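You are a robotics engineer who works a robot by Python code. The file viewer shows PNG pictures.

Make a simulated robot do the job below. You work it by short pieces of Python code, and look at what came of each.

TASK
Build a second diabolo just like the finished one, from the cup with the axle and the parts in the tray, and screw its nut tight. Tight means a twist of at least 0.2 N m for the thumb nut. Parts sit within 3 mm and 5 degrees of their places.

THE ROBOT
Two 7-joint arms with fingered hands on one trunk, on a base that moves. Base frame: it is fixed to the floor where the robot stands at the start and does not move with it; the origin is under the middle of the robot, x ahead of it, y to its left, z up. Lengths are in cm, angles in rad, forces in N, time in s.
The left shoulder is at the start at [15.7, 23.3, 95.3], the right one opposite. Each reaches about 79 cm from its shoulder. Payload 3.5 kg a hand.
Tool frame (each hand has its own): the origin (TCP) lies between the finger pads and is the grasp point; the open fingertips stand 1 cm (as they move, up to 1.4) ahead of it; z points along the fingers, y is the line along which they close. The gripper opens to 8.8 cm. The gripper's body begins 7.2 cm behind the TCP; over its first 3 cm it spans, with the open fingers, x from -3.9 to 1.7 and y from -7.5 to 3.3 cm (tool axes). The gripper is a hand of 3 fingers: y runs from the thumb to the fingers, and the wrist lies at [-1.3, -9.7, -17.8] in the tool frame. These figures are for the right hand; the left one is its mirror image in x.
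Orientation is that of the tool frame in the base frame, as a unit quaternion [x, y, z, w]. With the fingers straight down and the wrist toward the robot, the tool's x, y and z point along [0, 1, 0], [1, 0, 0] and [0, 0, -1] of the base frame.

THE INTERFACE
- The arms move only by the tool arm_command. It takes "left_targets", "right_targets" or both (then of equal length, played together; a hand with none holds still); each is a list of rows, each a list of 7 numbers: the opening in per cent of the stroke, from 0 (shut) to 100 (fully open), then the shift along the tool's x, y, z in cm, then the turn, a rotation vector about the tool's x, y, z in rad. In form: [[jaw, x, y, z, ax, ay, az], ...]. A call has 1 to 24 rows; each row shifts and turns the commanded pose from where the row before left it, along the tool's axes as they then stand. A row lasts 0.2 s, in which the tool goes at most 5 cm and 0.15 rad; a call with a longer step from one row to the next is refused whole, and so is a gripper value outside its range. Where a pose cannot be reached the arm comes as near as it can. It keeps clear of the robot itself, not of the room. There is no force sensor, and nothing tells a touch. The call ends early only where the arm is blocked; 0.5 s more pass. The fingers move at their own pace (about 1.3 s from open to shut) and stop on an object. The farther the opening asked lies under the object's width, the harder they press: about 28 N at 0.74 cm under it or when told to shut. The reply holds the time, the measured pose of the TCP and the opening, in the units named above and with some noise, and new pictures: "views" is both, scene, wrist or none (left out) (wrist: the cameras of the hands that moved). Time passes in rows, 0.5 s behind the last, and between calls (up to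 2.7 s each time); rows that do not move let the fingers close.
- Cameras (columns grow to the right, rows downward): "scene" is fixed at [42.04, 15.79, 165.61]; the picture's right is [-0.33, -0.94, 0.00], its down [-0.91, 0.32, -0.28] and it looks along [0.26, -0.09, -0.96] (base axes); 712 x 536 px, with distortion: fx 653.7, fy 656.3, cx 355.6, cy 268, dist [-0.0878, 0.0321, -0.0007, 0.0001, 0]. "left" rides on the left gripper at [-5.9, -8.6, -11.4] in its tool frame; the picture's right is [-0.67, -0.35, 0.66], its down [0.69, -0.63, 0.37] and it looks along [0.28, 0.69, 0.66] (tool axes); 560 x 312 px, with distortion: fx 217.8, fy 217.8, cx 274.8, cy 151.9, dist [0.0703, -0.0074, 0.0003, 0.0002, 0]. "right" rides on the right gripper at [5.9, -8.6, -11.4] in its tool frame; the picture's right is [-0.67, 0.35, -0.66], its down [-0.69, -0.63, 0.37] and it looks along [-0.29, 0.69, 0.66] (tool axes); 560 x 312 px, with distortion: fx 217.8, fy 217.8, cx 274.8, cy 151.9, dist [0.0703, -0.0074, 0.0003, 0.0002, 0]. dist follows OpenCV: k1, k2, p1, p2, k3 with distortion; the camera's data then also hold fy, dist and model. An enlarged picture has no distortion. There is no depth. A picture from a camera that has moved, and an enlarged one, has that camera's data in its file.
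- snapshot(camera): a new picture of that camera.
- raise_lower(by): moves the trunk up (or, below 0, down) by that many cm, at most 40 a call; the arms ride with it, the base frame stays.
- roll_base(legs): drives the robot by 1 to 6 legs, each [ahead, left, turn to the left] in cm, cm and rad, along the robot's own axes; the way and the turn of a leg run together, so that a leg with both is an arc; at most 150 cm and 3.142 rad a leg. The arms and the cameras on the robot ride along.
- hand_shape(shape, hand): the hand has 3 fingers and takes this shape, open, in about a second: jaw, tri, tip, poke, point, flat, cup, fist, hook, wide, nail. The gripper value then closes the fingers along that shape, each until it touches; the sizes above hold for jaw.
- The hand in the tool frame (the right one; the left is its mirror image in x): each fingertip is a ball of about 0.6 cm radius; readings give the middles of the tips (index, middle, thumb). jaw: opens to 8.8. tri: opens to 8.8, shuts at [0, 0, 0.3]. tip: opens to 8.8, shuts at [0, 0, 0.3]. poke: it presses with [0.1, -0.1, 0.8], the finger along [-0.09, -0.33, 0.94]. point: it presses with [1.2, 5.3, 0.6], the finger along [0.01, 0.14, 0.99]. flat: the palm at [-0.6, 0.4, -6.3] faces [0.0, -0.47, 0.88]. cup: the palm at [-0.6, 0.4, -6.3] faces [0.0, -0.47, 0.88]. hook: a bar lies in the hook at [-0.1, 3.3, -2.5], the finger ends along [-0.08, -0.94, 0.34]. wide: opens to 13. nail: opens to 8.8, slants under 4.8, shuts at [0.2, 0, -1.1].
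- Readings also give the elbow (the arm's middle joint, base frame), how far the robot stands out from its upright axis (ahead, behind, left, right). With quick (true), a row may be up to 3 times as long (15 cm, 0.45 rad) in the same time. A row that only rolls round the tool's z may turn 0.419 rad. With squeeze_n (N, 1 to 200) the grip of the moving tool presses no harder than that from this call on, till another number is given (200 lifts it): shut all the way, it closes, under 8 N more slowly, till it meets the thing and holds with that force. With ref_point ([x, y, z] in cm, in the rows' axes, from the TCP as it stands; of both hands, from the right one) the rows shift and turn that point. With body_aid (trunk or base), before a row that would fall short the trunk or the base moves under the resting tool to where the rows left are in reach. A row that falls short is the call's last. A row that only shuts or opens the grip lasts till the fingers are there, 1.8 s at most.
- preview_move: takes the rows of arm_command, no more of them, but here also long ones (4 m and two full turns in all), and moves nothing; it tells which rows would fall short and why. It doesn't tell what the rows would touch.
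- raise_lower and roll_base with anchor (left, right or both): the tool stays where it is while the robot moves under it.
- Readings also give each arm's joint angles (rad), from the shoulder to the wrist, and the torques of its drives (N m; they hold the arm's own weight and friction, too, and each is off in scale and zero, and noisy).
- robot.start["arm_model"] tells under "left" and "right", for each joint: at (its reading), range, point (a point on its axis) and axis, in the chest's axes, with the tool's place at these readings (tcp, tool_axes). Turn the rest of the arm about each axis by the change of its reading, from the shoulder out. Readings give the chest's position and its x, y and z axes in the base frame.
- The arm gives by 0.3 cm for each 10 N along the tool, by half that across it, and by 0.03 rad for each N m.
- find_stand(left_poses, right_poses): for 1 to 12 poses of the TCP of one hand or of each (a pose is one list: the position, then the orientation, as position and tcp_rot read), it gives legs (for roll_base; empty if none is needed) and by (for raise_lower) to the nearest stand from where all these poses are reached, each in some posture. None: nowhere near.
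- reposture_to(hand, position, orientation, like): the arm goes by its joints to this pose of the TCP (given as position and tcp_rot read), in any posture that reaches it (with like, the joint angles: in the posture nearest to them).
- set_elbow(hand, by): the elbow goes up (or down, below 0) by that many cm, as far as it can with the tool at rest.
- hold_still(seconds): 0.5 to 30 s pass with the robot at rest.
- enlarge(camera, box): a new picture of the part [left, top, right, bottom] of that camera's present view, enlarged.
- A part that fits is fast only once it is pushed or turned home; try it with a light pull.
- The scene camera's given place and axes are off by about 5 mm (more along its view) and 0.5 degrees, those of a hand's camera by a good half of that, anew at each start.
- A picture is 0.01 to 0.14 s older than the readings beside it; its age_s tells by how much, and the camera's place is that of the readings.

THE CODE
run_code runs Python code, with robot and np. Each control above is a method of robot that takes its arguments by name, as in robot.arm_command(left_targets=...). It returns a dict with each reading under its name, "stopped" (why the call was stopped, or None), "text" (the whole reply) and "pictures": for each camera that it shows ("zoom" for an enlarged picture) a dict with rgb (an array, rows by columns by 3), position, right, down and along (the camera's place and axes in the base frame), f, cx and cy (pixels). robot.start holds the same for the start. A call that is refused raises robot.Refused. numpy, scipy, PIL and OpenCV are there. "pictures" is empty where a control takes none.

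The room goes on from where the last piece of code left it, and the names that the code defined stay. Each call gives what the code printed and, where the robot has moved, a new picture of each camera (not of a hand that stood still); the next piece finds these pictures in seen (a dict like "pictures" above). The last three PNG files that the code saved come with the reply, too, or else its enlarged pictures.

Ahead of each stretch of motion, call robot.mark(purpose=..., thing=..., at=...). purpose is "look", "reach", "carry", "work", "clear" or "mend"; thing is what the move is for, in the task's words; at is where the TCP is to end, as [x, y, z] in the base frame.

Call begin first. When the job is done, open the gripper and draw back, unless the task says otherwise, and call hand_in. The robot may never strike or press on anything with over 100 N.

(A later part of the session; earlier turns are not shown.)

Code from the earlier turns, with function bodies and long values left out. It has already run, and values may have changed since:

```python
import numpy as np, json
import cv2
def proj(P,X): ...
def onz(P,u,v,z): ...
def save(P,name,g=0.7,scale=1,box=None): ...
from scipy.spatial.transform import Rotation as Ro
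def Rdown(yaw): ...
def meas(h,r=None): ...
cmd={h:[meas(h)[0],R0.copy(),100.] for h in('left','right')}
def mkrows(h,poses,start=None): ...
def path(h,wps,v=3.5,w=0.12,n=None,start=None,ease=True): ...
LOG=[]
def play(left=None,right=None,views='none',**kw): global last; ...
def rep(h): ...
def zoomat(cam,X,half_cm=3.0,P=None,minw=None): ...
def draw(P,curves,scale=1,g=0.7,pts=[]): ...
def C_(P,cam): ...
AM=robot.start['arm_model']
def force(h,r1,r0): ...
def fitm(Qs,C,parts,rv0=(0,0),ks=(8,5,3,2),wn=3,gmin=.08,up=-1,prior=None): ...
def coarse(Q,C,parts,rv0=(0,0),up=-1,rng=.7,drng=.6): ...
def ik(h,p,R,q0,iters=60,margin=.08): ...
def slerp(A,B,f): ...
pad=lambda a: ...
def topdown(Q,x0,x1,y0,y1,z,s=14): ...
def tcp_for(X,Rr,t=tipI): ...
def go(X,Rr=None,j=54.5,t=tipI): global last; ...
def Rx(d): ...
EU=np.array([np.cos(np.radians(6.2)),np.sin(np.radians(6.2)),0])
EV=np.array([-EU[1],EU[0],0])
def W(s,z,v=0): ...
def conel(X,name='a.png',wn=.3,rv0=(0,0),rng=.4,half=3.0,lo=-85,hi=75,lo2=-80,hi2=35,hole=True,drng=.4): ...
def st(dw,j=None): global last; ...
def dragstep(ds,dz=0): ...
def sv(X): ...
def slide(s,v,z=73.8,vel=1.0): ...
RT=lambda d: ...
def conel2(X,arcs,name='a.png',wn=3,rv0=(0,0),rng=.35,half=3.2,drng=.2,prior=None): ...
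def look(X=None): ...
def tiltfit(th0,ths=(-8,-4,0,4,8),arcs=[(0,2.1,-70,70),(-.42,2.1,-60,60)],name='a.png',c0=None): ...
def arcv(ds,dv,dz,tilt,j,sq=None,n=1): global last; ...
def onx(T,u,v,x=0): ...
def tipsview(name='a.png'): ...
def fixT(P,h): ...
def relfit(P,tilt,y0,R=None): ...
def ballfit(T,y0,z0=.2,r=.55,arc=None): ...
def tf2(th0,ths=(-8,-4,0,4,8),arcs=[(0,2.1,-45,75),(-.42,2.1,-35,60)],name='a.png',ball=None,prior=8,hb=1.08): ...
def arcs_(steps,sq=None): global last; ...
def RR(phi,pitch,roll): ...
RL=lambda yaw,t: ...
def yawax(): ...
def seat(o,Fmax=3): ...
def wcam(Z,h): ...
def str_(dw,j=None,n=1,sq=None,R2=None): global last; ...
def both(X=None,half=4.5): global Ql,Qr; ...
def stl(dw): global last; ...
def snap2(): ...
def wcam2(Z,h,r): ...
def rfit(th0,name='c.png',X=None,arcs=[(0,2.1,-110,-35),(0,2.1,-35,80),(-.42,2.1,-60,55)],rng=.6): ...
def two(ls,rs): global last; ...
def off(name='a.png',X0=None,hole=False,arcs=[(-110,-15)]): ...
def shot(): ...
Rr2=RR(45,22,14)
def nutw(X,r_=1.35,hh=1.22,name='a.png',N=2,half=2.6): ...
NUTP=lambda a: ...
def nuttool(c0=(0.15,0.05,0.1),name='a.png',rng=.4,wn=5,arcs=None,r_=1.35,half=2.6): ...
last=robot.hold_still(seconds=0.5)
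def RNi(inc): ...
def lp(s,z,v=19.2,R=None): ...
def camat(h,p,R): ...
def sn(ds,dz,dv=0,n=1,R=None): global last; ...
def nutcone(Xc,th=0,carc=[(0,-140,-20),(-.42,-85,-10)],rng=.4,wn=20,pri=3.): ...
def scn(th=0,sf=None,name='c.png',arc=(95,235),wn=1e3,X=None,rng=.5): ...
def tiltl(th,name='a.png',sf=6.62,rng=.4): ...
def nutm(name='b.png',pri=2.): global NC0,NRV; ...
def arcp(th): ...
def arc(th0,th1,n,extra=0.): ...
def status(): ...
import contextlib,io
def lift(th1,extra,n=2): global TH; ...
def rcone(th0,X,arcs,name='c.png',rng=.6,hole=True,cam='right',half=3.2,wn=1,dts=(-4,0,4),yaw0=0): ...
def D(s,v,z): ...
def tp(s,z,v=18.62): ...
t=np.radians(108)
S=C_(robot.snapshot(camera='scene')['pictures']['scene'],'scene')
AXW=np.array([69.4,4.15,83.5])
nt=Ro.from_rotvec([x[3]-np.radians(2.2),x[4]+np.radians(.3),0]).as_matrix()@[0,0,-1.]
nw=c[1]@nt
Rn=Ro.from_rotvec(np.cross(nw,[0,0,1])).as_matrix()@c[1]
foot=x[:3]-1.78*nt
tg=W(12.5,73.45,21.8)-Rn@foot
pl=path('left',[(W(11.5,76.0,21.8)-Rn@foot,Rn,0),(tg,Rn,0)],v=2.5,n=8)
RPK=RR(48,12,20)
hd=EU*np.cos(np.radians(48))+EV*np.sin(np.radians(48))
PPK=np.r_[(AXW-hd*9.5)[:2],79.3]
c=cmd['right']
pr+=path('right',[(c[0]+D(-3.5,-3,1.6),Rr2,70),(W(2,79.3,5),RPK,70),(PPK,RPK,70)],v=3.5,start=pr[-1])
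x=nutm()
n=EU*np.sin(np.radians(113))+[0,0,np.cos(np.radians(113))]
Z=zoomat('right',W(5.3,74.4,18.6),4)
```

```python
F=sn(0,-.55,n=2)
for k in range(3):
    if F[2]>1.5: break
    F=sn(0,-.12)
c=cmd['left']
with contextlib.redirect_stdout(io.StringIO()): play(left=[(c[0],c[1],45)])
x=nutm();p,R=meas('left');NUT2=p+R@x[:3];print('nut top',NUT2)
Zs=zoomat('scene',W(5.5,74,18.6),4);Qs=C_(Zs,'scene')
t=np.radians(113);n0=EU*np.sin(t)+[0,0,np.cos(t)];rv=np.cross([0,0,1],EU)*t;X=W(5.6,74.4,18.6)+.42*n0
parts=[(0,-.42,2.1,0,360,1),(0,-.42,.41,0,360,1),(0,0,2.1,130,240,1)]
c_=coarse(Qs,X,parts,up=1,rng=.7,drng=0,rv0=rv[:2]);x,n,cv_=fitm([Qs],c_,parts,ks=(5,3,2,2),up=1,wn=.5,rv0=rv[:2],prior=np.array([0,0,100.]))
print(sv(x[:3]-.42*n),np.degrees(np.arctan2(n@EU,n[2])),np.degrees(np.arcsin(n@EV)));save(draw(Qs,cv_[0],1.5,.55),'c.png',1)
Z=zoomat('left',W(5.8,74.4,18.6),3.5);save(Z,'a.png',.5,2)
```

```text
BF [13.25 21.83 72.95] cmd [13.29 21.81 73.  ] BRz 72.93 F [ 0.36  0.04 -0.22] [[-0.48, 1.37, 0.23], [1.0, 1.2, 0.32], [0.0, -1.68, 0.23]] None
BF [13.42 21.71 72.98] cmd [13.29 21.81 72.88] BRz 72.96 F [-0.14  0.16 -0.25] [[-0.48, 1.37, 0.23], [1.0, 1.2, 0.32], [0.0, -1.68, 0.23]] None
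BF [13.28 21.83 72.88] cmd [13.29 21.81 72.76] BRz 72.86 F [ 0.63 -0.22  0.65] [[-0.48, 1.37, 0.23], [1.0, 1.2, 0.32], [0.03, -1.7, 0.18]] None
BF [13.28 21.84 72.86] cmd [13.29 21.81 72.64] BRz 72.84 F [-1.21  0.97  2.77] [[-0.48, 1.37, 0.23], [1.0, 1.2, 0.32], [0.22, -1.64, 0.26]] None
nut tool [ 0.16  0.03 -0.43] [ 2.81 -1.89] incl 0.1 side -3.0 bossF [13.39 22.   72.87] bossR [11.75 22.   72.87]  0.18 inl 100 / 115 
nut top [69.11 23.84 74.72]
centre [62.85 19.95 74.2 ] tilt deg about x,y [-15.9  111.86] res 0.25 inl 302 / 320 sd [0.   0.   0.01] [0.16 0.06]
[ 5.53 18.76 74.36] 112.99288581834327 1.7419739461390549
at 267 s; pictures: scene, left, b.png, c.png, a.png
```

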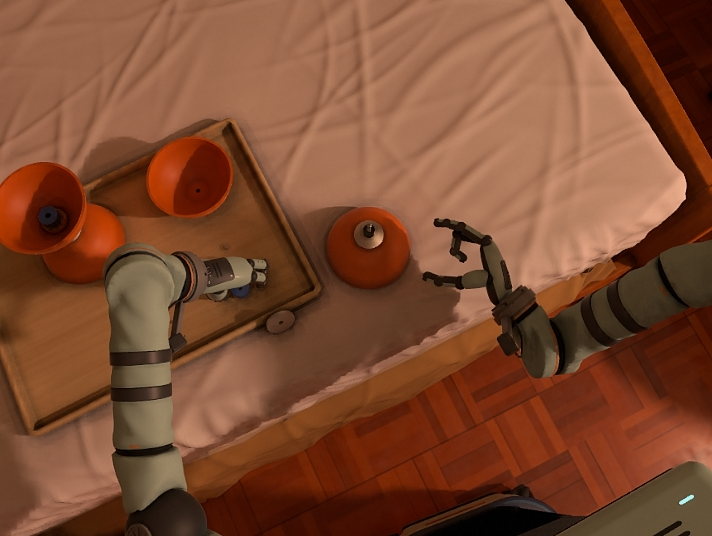

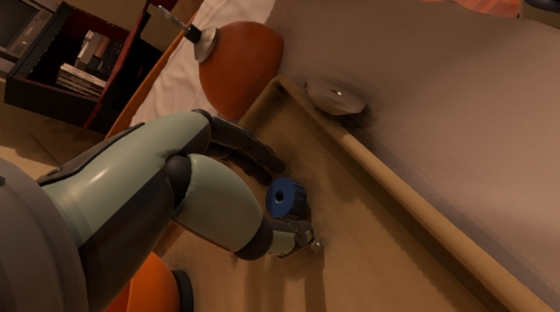

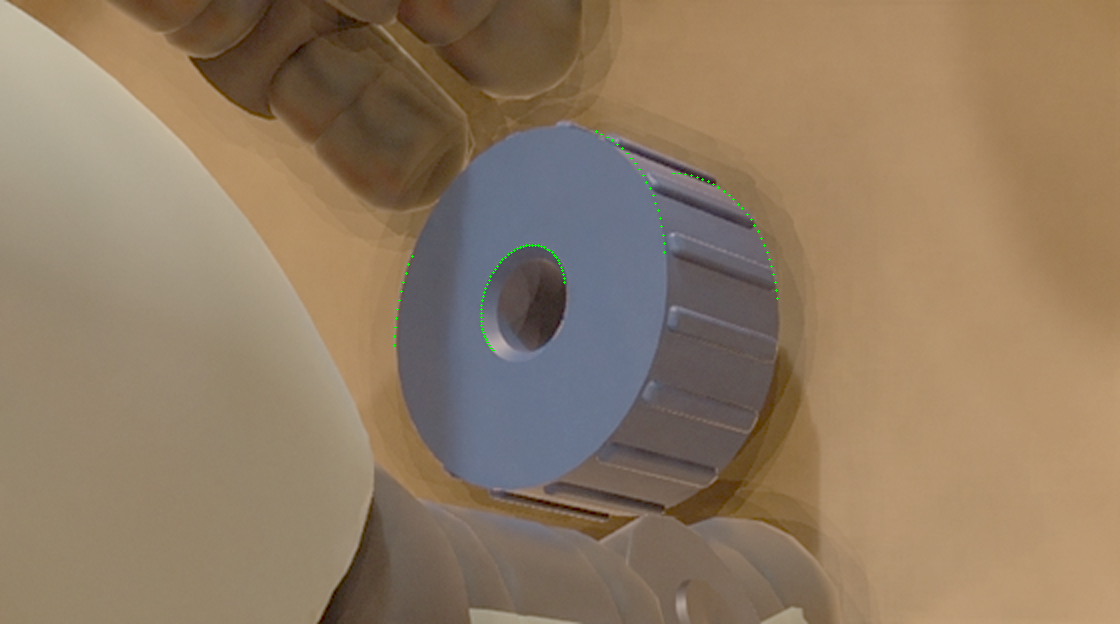

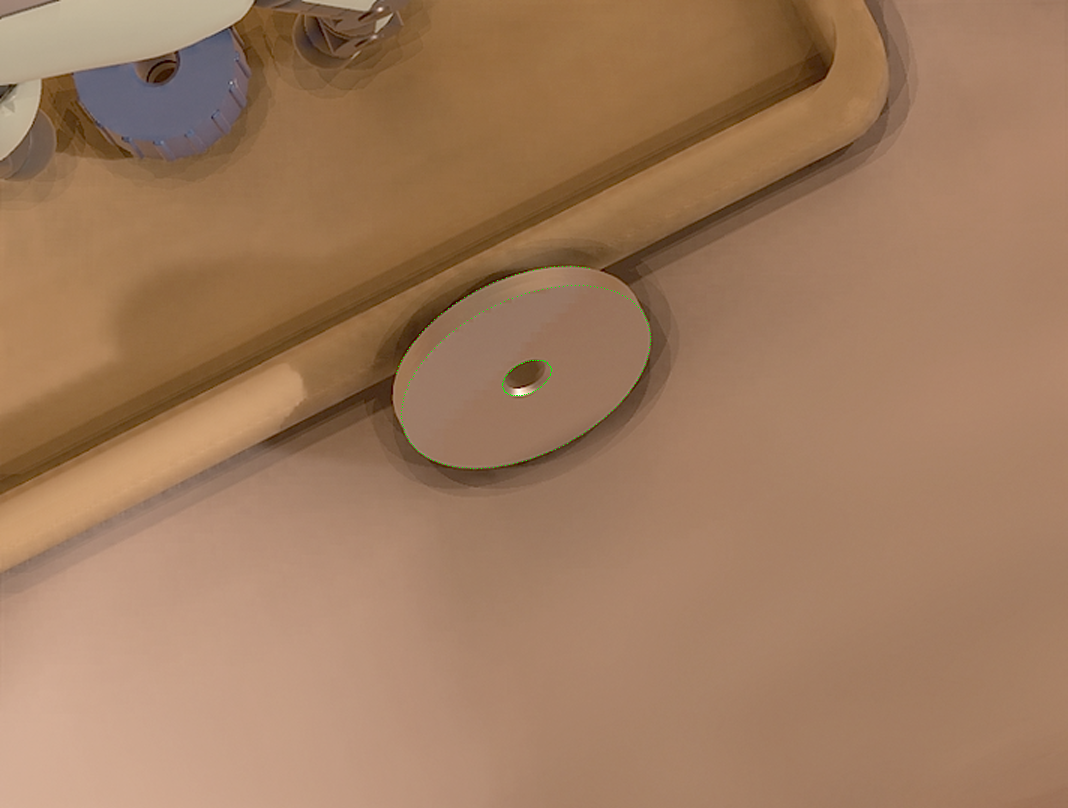

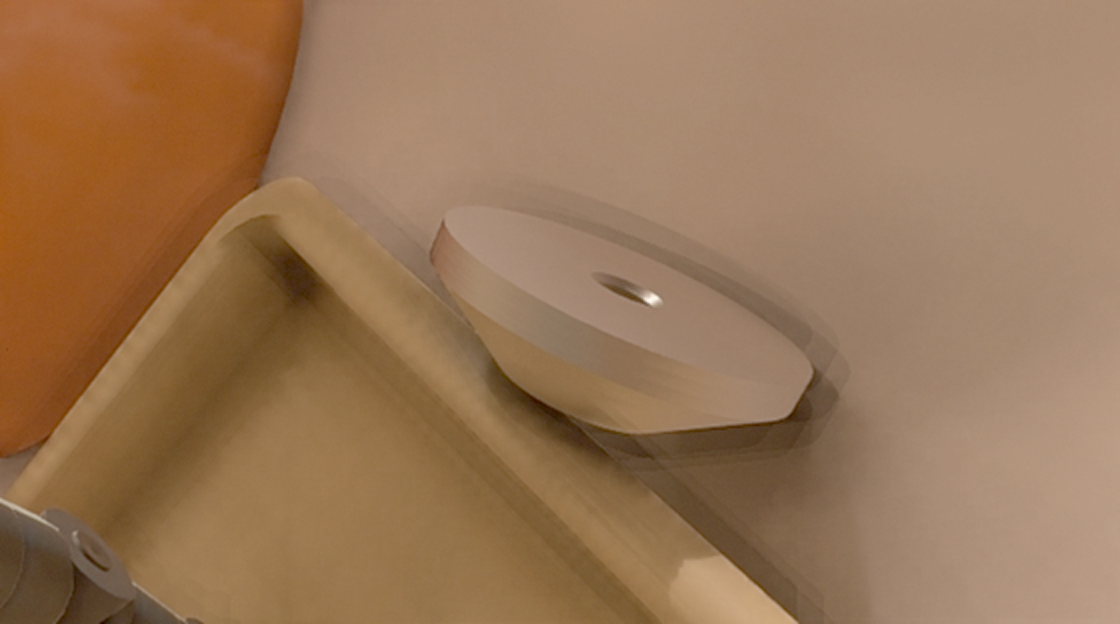

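```python
RG=Ro.from_euler('z',1.7,degrees=True).as_matrix()@RNi(47)
nC=np.array(n);bC=W(5.45,74.33,18.72)
gC=bC+.26*nC-RG@[0,0,.23]
pre=gC-RG@[0,0,3.2]
c=cmd['left']
pl=path('left',[(c[0]+[0,0,2.2],c[1],45),(W(9,78.8,20.8),slerp(c[1],RG,.35) if False else RNi(17),55),(W(4.2,78.6,19),RNi(40),70),(pre,RG,70)],v=3)
print(len(pl),robot.preview_move(left_targets=mkrows('left',pl))['text'][:40])
robot.mark(purpose='reach',thing='second metal cone',at=gC.tolist())
with contextlib.redirect_stdout(io.StringIO()): play(left=pl)
last=robot.hand_shape(shape='tip',hand='left');LOG.append(last);cmd['left'][2]=100;rep('left')
def lcone(X,n0,arcs,name='a.png',hole=True,half=3.0,rng=.6,wn=.5):
    """band-top centre X (world guess), axis n0 (base->narrow). returns base centre, axis in world and tool"""
    Z=zoomat('left',X,half);Q,p,R=wcam(Z,'left');T=fixT(Z,'left')
    nt=R.T@n0;ax=np.cross([0,0,1],nt);rv=ax/max(np.linalg.norm(ax),1e-9)*np.arccos(nt[2])
    parts=[(0,h,r_,a0,a1,1) for h,r_,a0,a1 in arcs]+([(0,-.42,.41,0,360,1)] if hole else [])
    c=coarse(T,R.T@(X-p),parts,up=1,rng=rng,drng=.4,rv0=rv[:2]);x,n,cv_=fitm([T],c,parts,ks=(5,3,2,2),up=1,wn=wn,rv0=rv[:2])
    b=x[:3]-.42*n;save(draw(T,cv_[0],2,.5),name,1);print('  tool base',b,'axis',n,'| world',p+R@b,sv(p+R@b),'axis',R@n);return b,n,p,R
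bt,nt,p,R=lcone(bC+.42*nC,nC,[(-.42,2.1,0,360),(0,2.1,190,280)])
```

```text
10 every row is in reach
left fingertips at
left p [60.25 19.61 76.7 ] err [0.1  0.07 0.13] rot err deg [ 0.02 -0.01  0.11] gap 8.23 
  tips [[-0.06, 4.89, 0.24], [0.7, -0.3, -3.8], [-0.05, -5.04, 0.11]] 
  q [0.806, 1.058, -0.244, 2.176, 1.29, -1.171, -0.449] elbow [28.25, 46.88, 79.88]
centre [-0.38 -0.09  3.33] tilt deg about x,y [ 0.17 20.17] res 0.24 inl 273 / 312 sd [0.   0.   0.01] [0.12 0.12]
  tool base [-0.52 -0.09  2.93] axis [ 0.34 -0.    0.94] | world [62.06 19.84 74.3 ] [ 5.12 18.75 74.3 ] axis [ 0.91  0.13 -0.39]
at 270 s; pictures: scene, left, a.png
```

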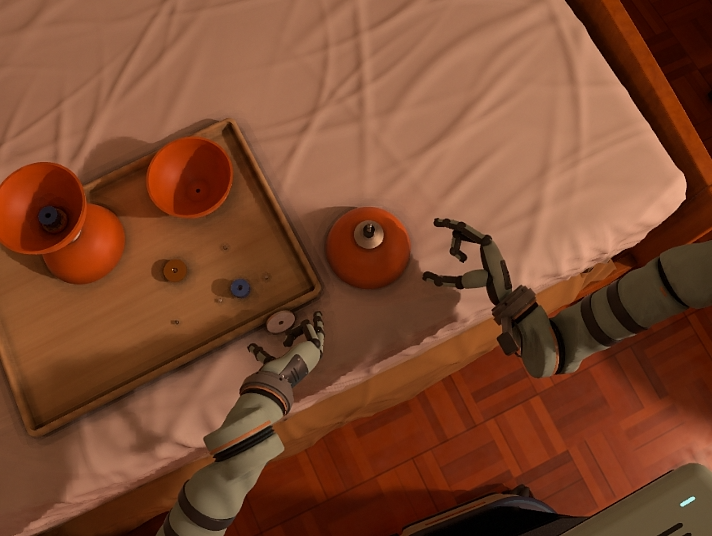

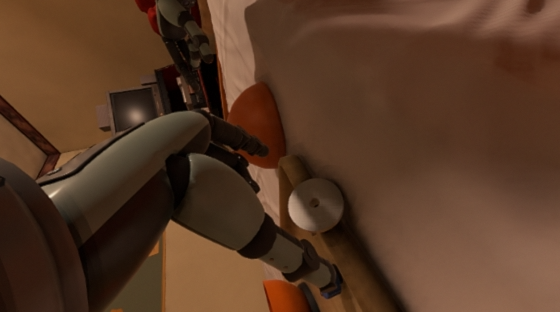

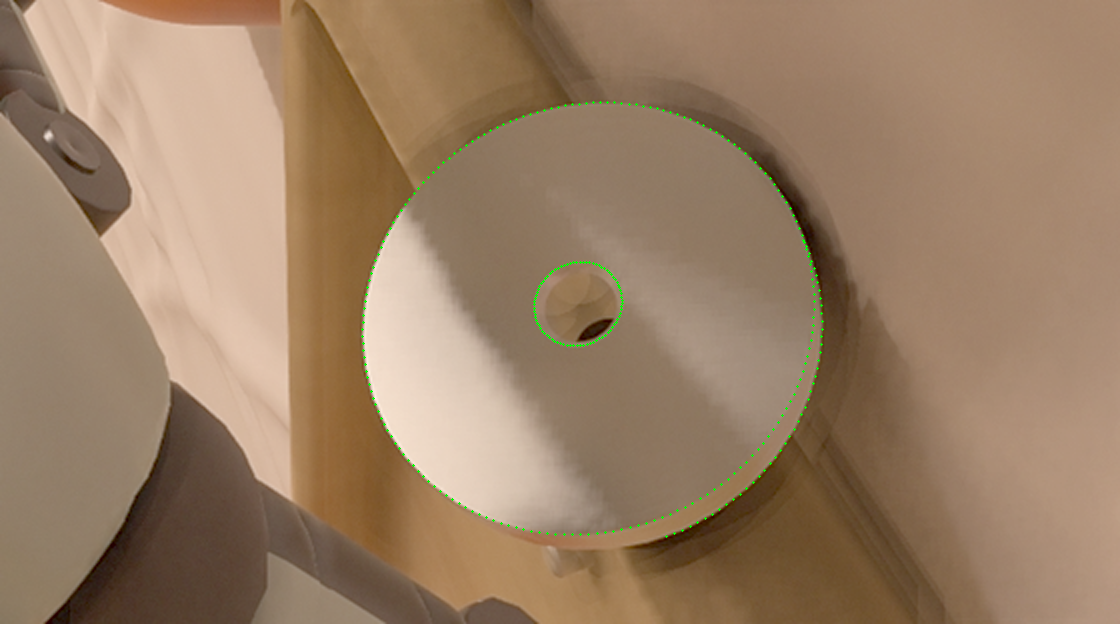

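```python
c=cmd['left'];want=np.array([0,0,.22])-.26*nt
tg=c[0]+RG@(bt-want-[0,0,.25])
with contextlib.redirect_stdout(io.StringIO()): play(left=path('left',[(tg,RG,62)],n=6))
rep('left');ref=last
bt,nt,p,R=lcone(p+R@(bt+.42*nt),R@nt,[(-.42,2.1,-60,235),(0,2.1,180,235)])
```

```text
left p [61.72 19.73 74.42] err [-0.09 -0.13  0.02] rot err deg [0.01 0.09 0.11] gap 5.52 
  tips [[0.04, 3.33, 0.41], [0.79, -0.22, -4.02], [-0.09, -3.48, 0.2]] 
  q [0.794, 1.016, -0.272, 2.103, 1.255, -1.115, -0.532] elbow [28.2, 46.19, 79.11]
centre [ 0.3  -0.04  0.75] tilt deg about x,y [ 2.11 20.07] res 0.23 inl 188 / 255 sd [0.   0.01 0.01] [0.15 0.13]
  tool base [ 0.15 -0.02  0.35] axis [ 0.34 -0.04  0.94] | world [62.02 19.8  74.31] [ 5.07 18.71 74.31] axis [ 0.91  0.16 -0.39]
at 272 s; pictures: scene, left, a.png
```

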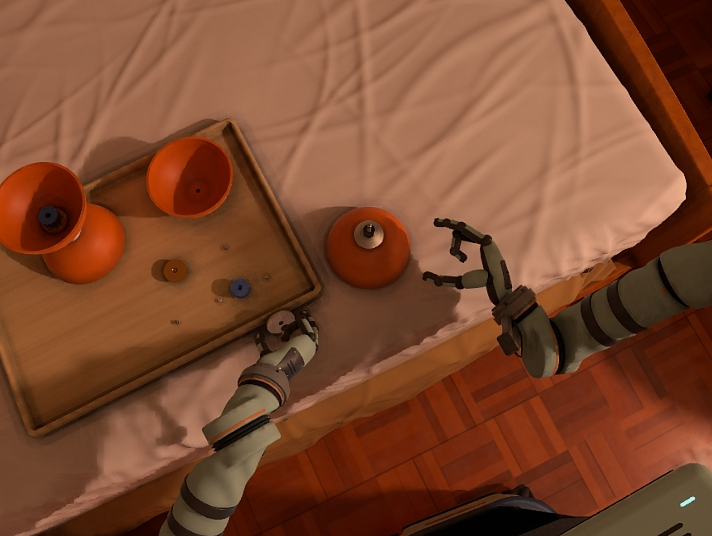

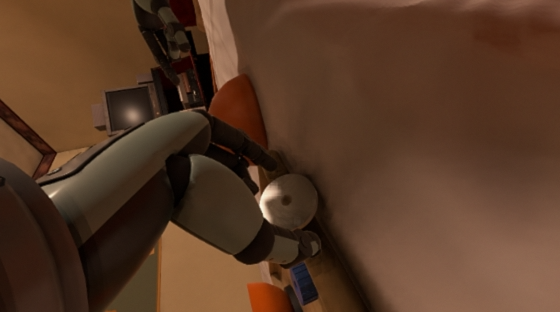

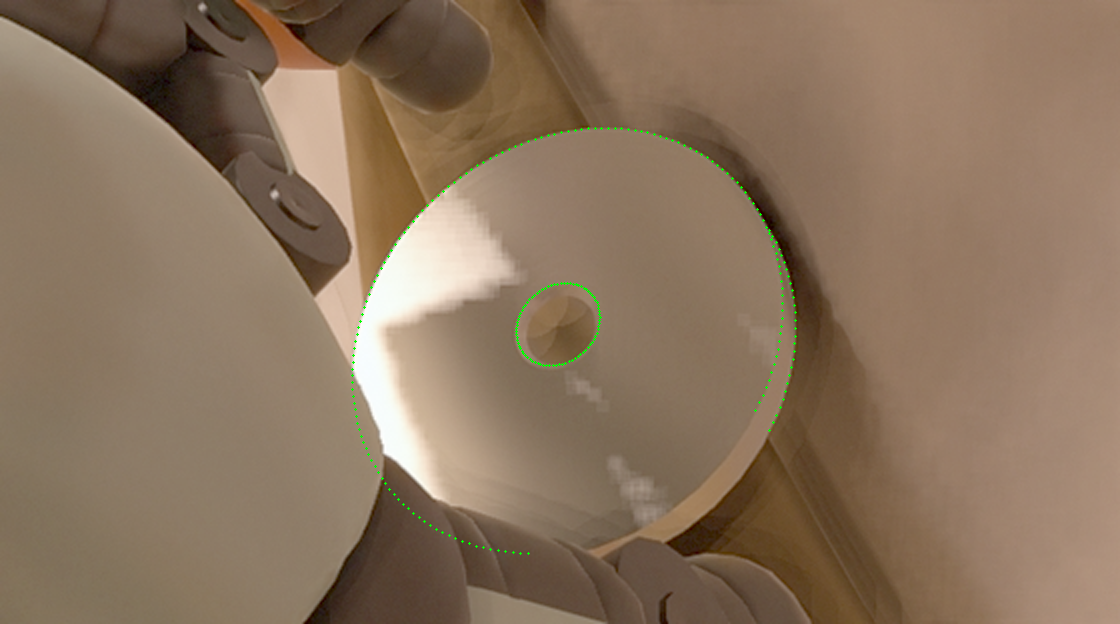

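```python
c=cmd['left'];want=np.array([0,0,.27])-.25*nt
tg=c[0]+RG@(bt-want)
with contextlib.redirect_stdout(io.StringIO()): play(left=path('left',[(tg,RG,55)],n=3),squeeze_n=8)
rep('left');ref=last
bt,nt,p,R=lcone(p+R@(bt+.42*nt),R@nt,[(-.42,2.1,-50,225),(0,2.1,180,225)])
print(bt-want, [(np.array(t)-bt)@nt for t in last['left_fingertips'][::2]])
```

```text
left p [62.09 19.87 74.39] err [-0.1  -0.07  0.03] rot err deg [0.01 0.09 0.11] gap 4.8 
  tips [[0.01, 2.95, 0.38], [0.79, -0.22, -4.02], [-0.02, -3.11, 0.18]] 
  q [0.803, 1.016, -0.274, 2.084, 1.262, -1.108, -0.546] elbow [28.32, 46.4, 78.95]
centre [-0.01  0.05  0.37] tilt deg about x,y [ 2.23 20.06] res 0.24 inl 178 / 235 sd [0.01 0.01 0.01] [0.16 0.15]
  tool base [-0.15  0.07 -0.03] axis [ 0.34 -0.04  0.94] | world [62.05 19.81 74.3 ] [ 5.1  18.72 74.3 ] axis [ 0.91  0.17 -0.39]
[-0.07  0.06 -0.06] [np.float64(0.32829694904830475), np.float64(0.3613045292294284)]
at 273 s; pictures: scene, left, a.png
```

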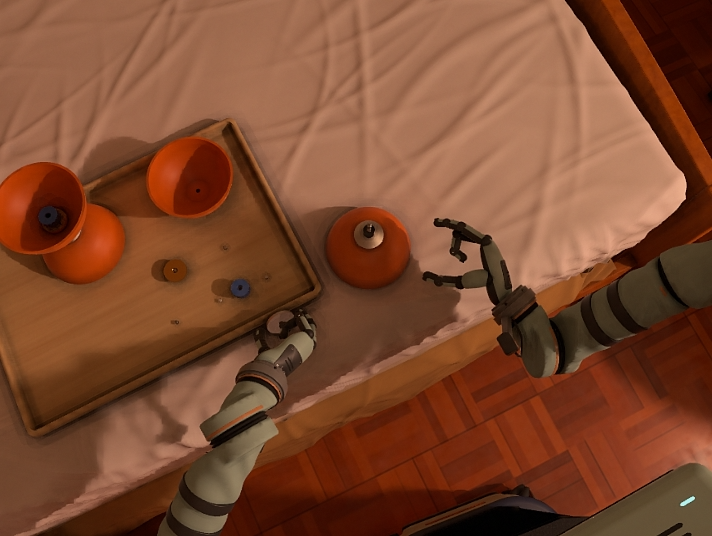

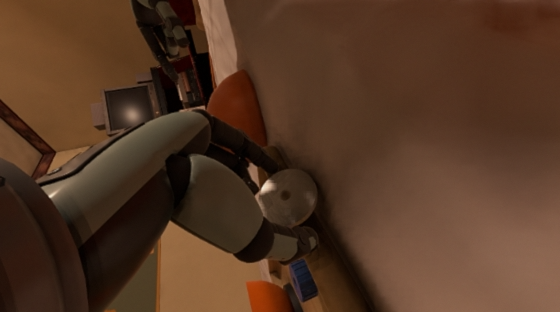

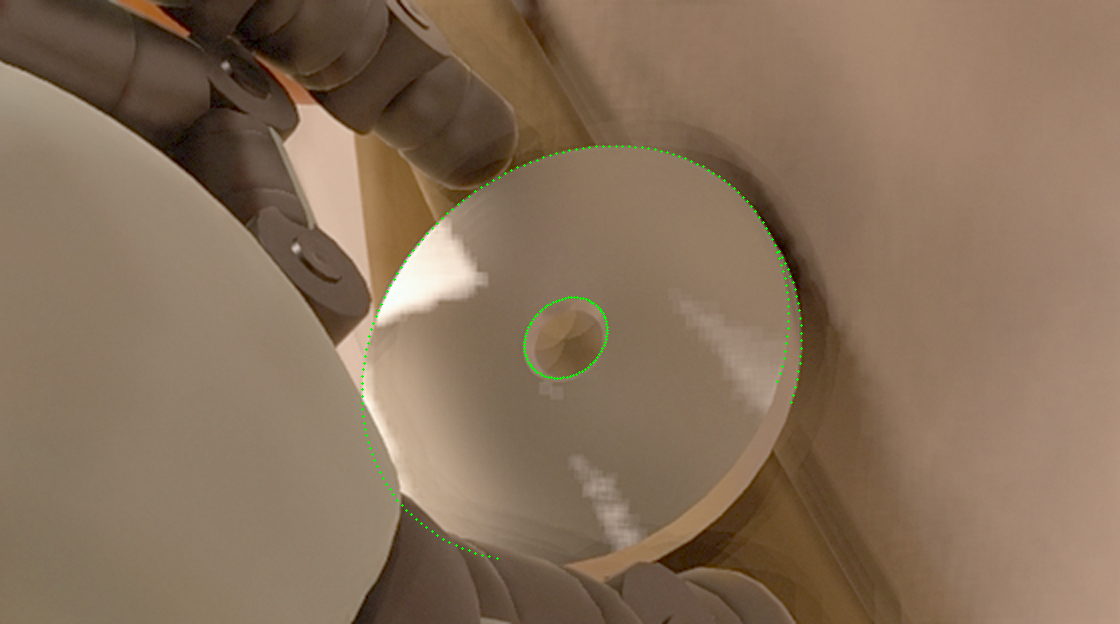

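```python
Z=zoomat('left',p+R@(bt+.42*nt),3.0);T=fixT(Z,'left')
print(proj(T,np.array(last['left_fingertips'][0]))*2, .6*T['f']*2/((np.array(last['left_fingertips'][0])-T['position'])@T['along']))
im=draw(T,[],2,.5)
for k in (0,2):
    t=np.array(last['left_fingertips'][k]);u,v=proj(T,t);cv2.circle(im,(int(2*u+1),int(2*v+1)),int(2*.58*T['f']/((t-T['position'])@T['along'])),(0,255,255),1)
save(im,'b.png',1)
```

```text
[475.95 143.04] 56.470298088593054
at 273 s; pictures: b.png
```

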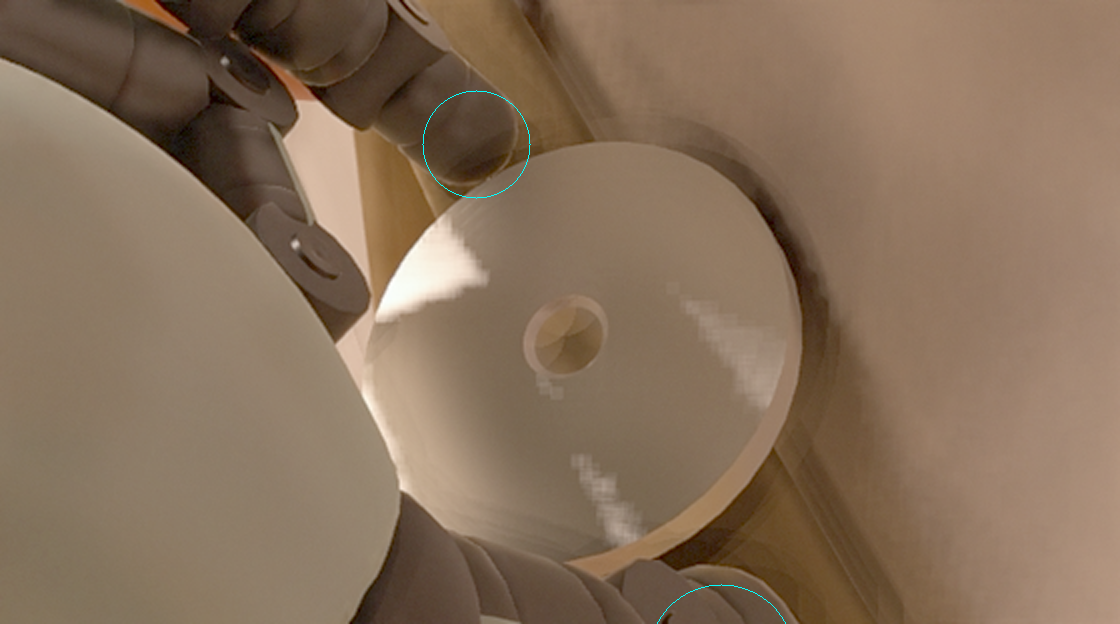

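```python
c=cmd['left']
with contextlib.redirect_stdout(io.StringIO()): play(left=[(c[0],RG,0),(c[0],RG,0),(c[0],RG,0)],squeeze_n=8)
rep('left');print(force('left',last,ref)[0])
bt,nt,p,R=lcone(p+R@(bt+.42*nt),R@nt,[(-.42,2.1,-50,65),(-.42,2.1,110,225),(0,2.1,180,225)])
print([(np.array(t)-bt)@nt for t in last['left_fingertips'][::2]])
```

```text
left p [62.08 19.86 74.4 ] err [-0.11 -0.08  0.04] rot err deg [0.01 0.09 0.11] gap 3.59 
  tips [[-0.04, 2.37, 0.35], [0.68, -0.28, -4.45], [-0.04, -2.5, 0.2]] 
  q [0.803, 1.016, -0.274, 2.086, 1.262, -1.108, -0.546] elbow [28.32, 46.4, 78.95]
[-0.09  0.05 -0.14]
centre [-0.02 -0.07  0.36] tilt deg about x,y [ 1.2  17.85] res 0.25 inl 170 / 219 sd [0.01 0.01 0.01] [0.21 0.15]
  tool base [-0.15 -0.06 -0.04] axis [ 0.31 -0.02  0.95] | world [62.02 19.92 74.32] [ 5.08 18.83 74.32] axis [ 0.89  0.15 -0.43]
[np.float64(0.35502879233461493), np.float64(0.3128948105569445)]
at 275 s; pictures: scene, left, a.png
```

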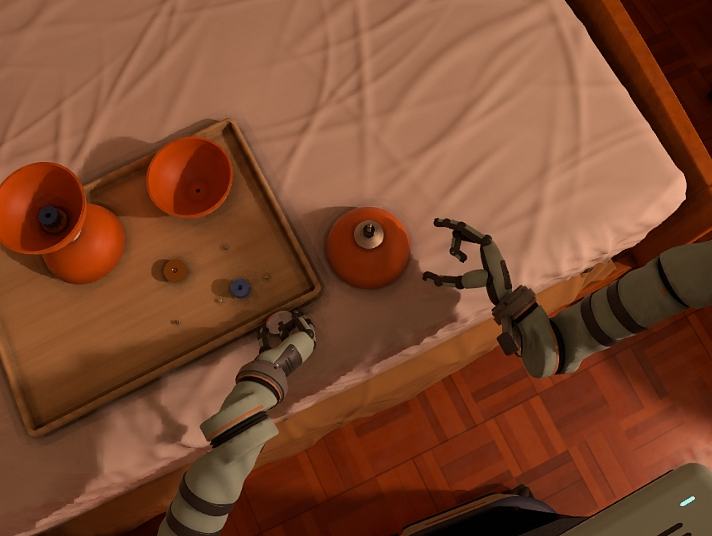

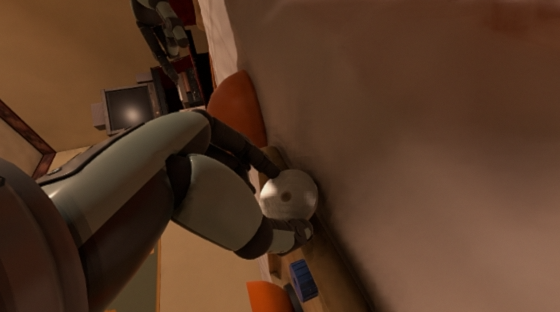

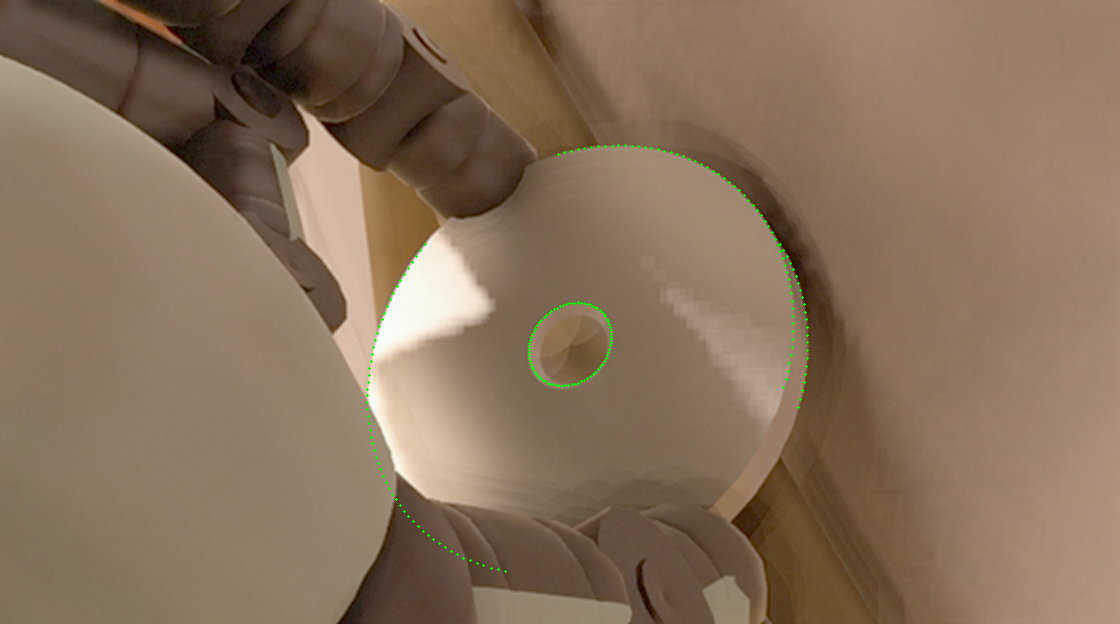

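```python
def levelR(yaw,nt):
    # hand rotation such that the part's tool axis nt points straight down
    ax=np.cross(nt,[0,0,1.]);Rl=Ro.from_rotvec(ax/np.linalg.norm(ax)*np.arccos(nt[2])).as_matrix()
    return Rdown(yaw)@Rl
AXL2=np.array([69.15,4.1,83.5])
nt0=np.array([.31,0,.95]);nt0/=np.linalg.norm(nt0)
for yaw in (-75,-60,-45,-30):
    Rf=levelR(yaw,nt0);hv=AXL2+[0,0,3.2]-Rf@bt
    c=cmd['left']
    pl=path('left',[(c[0]+D(-.4,0,2),c[1],0),(W(7,83,14),RNi(15),0),(hv+[0,0,.3],Rf,0),(hv,Rf,0),(hv-[0,0,5],Rf,0)],v=3.5)
    q,e=ik('left',hv,Rf,last['left_joint angles'])
    print(yaw,len(pl),robot.preview_move(left_targets=mkrows('left',pl[:24]))['text'].split('\n')[0][:200],np.round(q,2),round(e,2))
print(AM['left']['range'])
```

```text
-75 14 every row is in reach [ 1.93  0.37 -0.22  0.44  2.   -2.16 -0.01] 0.04
-60 15 every row is in reach [ 1.78  0.54 -0.49  0.88  2.07 -1.88  0.27] 0.02
-45 17 every row is in reach [ 1.71  0.64 -0.56  1.13  1.93 -1.7   0.55] 0.01
-30 18 every row is in reach [ 1.66  0.69 -0.58  1.32  1.74 -1.63  0.89] 0.01
[[-1.15192, 2.96706], [-0.40143, 2.56563], [-2.56563, 2.56563], [0.03491, 2.51327], [-2.86234, 2.86234], [-2.86234, 2.86234], [-3.00197, 3.00197]]
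at 275 s; pictures: scene
```

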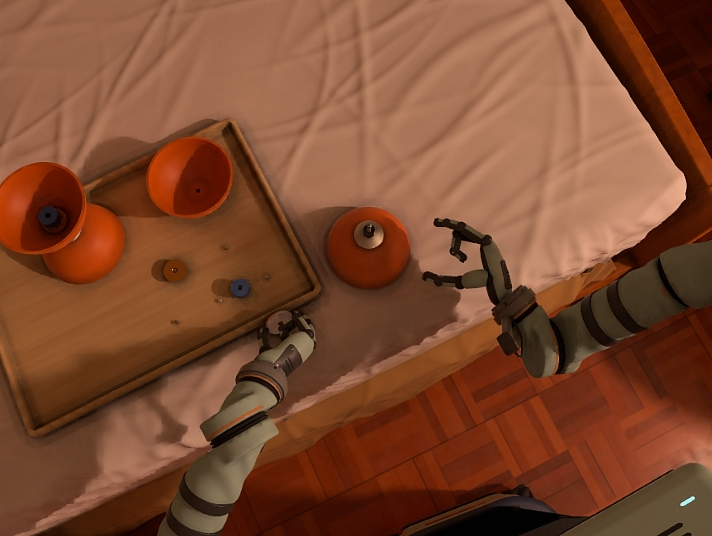

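```python
Rf=levelR(-55,nt0);hv=AXL2+[0,0,3.2]-Rf@bt
robot.mark(purpose='carry',thing='second metal cone',at=(hv-[0,0,4.9]).tolist())
c=cmd['left']
pl=path('left',[(c[0]+D(-.3,0,1.2),c[1],0),(c[0]+D(0,-.5,3.0),RNi(38),0)],n=5)
with contextlib.redirect_stdout(io.StringIO()): play(left=pl)
rep('left');p,R=meas('left')
CARC=[(-.42,2.1,-50,65),(-.42,2.1,110,225),(0,2.1,180,225)]
bt,nt,p,R=lcone(p+R@(bt+.42*nt),R@nt,CARC)
print([(np.array(t)-bt)@nt for t in last['left_fingertips'][::2]])
```

```text
left p [62.12 19.45 77.48] err [-0.13  0.    0.12] rot err deg [0.08 0.01 0.25] gap 3.54 
  tips [[-0.04, 2.37, 0.35], [0.65, -0.18, -4.95], [-0.04, -2.5, 0.2]] 
  q [0.976, 1.1, -0.323, 2.019, 1.553, -1.241, -0.469] elbow [31.06, 46.72, 82.81]
centre [0.01 0.03 0.47] tilt deg about x,y [ 0.17 18.05] res 0.24 inl 152 / 215 sd [0.01 0.01 0.01] [0.19 0.15]
  tool base [-0.12  0.03  0.08] axis [ 0.31 -0.    0.95] | world [62.05 19.36 77.35] [ 5.05 18.27 77.35] axis [ 0.82  0.1  -0.56]
[np.float64(0.27922043707018945), np.float64(0.15093529484213325)]
at 276 s; pictures: scene, left, a.png
```

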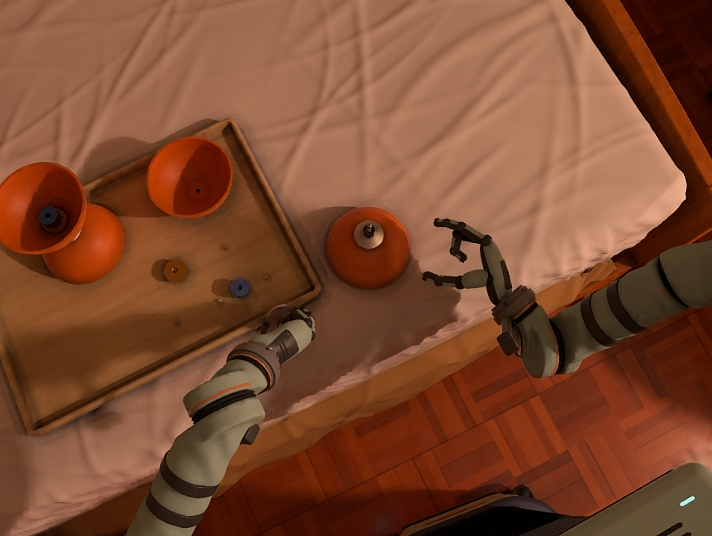

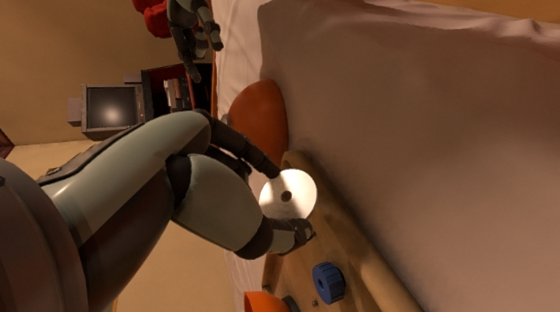

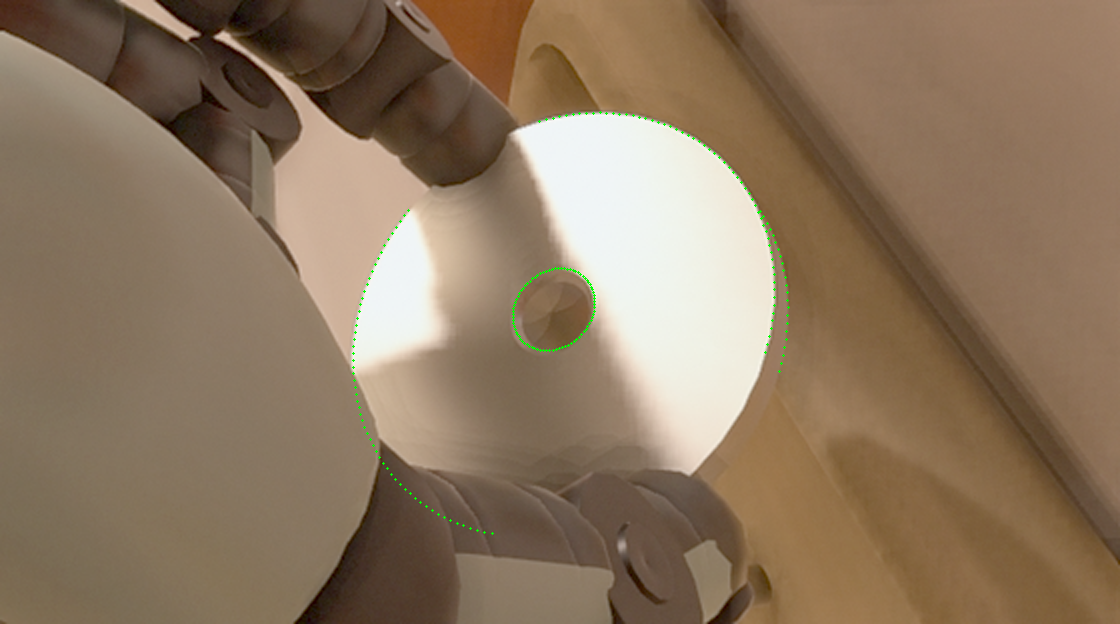

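```python
bt0=np.array([-.13,0,.03]);Rf=levelR(-55,nt0);hv=AXL2+[0,0,3.0]-Rf@bt0
c=cmd['left']
Rm=c[1]@Ro.from_rotvec(Ro.from_matrix(c[1].T@Rf).as_rotvec()*.5).as_matrix()
Rm2=c[1]@Ro.from_rotvec(Ro.from_matrix(c[1].T@Rf).as_rotvec()*.88).as_matrix()
pl=path('left',[(W(7.5,83.5,12),Rm,0),(W(10,86.9,4.5),Rm2,0),(hv,Rf,0)],v=2.5,w=.1)
print(len(pl),robot.preview_move(left_targets=mkrows('left',pl))['text'].split('\n')[0][:200])
with contextlib.redirect_stdout(io.StringIO()): play(left=pl)
rep('left');p,R=meas('left');ref=last
bt,nt,p,R=lcone(p+R@(bt+.42*nt),R@nt,CARC)
print([(np.array(t)-bt)@nt for t in last['left_fingertips'][::2]])
Z=zoomat('right',AXW+[0,0,.5],4.5);save(Z,'c.png',.5,2)
Z=zoomat('left',AXL2-[0,0,2],5);save(Z,'b.png',.5,2)
```

```text
13 every row is in reach
left p [69.19  4.21 86.66] err [-0.07  0.03  0.17] rot err deg [-0.12  0.1   0.01] gap 3.54 
  tips [[-0.04, 2.37, 0.35], [0.65, -0.18, -4.95], [-0.04, -2.5, 0.2]] 
  q [1.794, 0.677, -0.717, 1.023, 2.159, -1.674, 0.332] elbow [45.29, 29.96, 93.88]
centre [ 0.   -0.03  0.42] tilt deg about x,y [ 0.72 17.77] res 0.01 inl 164 / 204 sd [0.01 0.01 0.01] [0.18 0.13]
  tool base [-0.13 -0.03  0.02] axis [ 0.31 -0.01  0.95] | world [69.05  4.19 86.72] [10.37  2.43 86.72] axis [-0.01  0.   -1.  ]
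[np.float64(0.31258446638203247), np.float64(0.22972487640075223)]
at 280 s; pictures: scene, left, a.png, c.png, b.png
```

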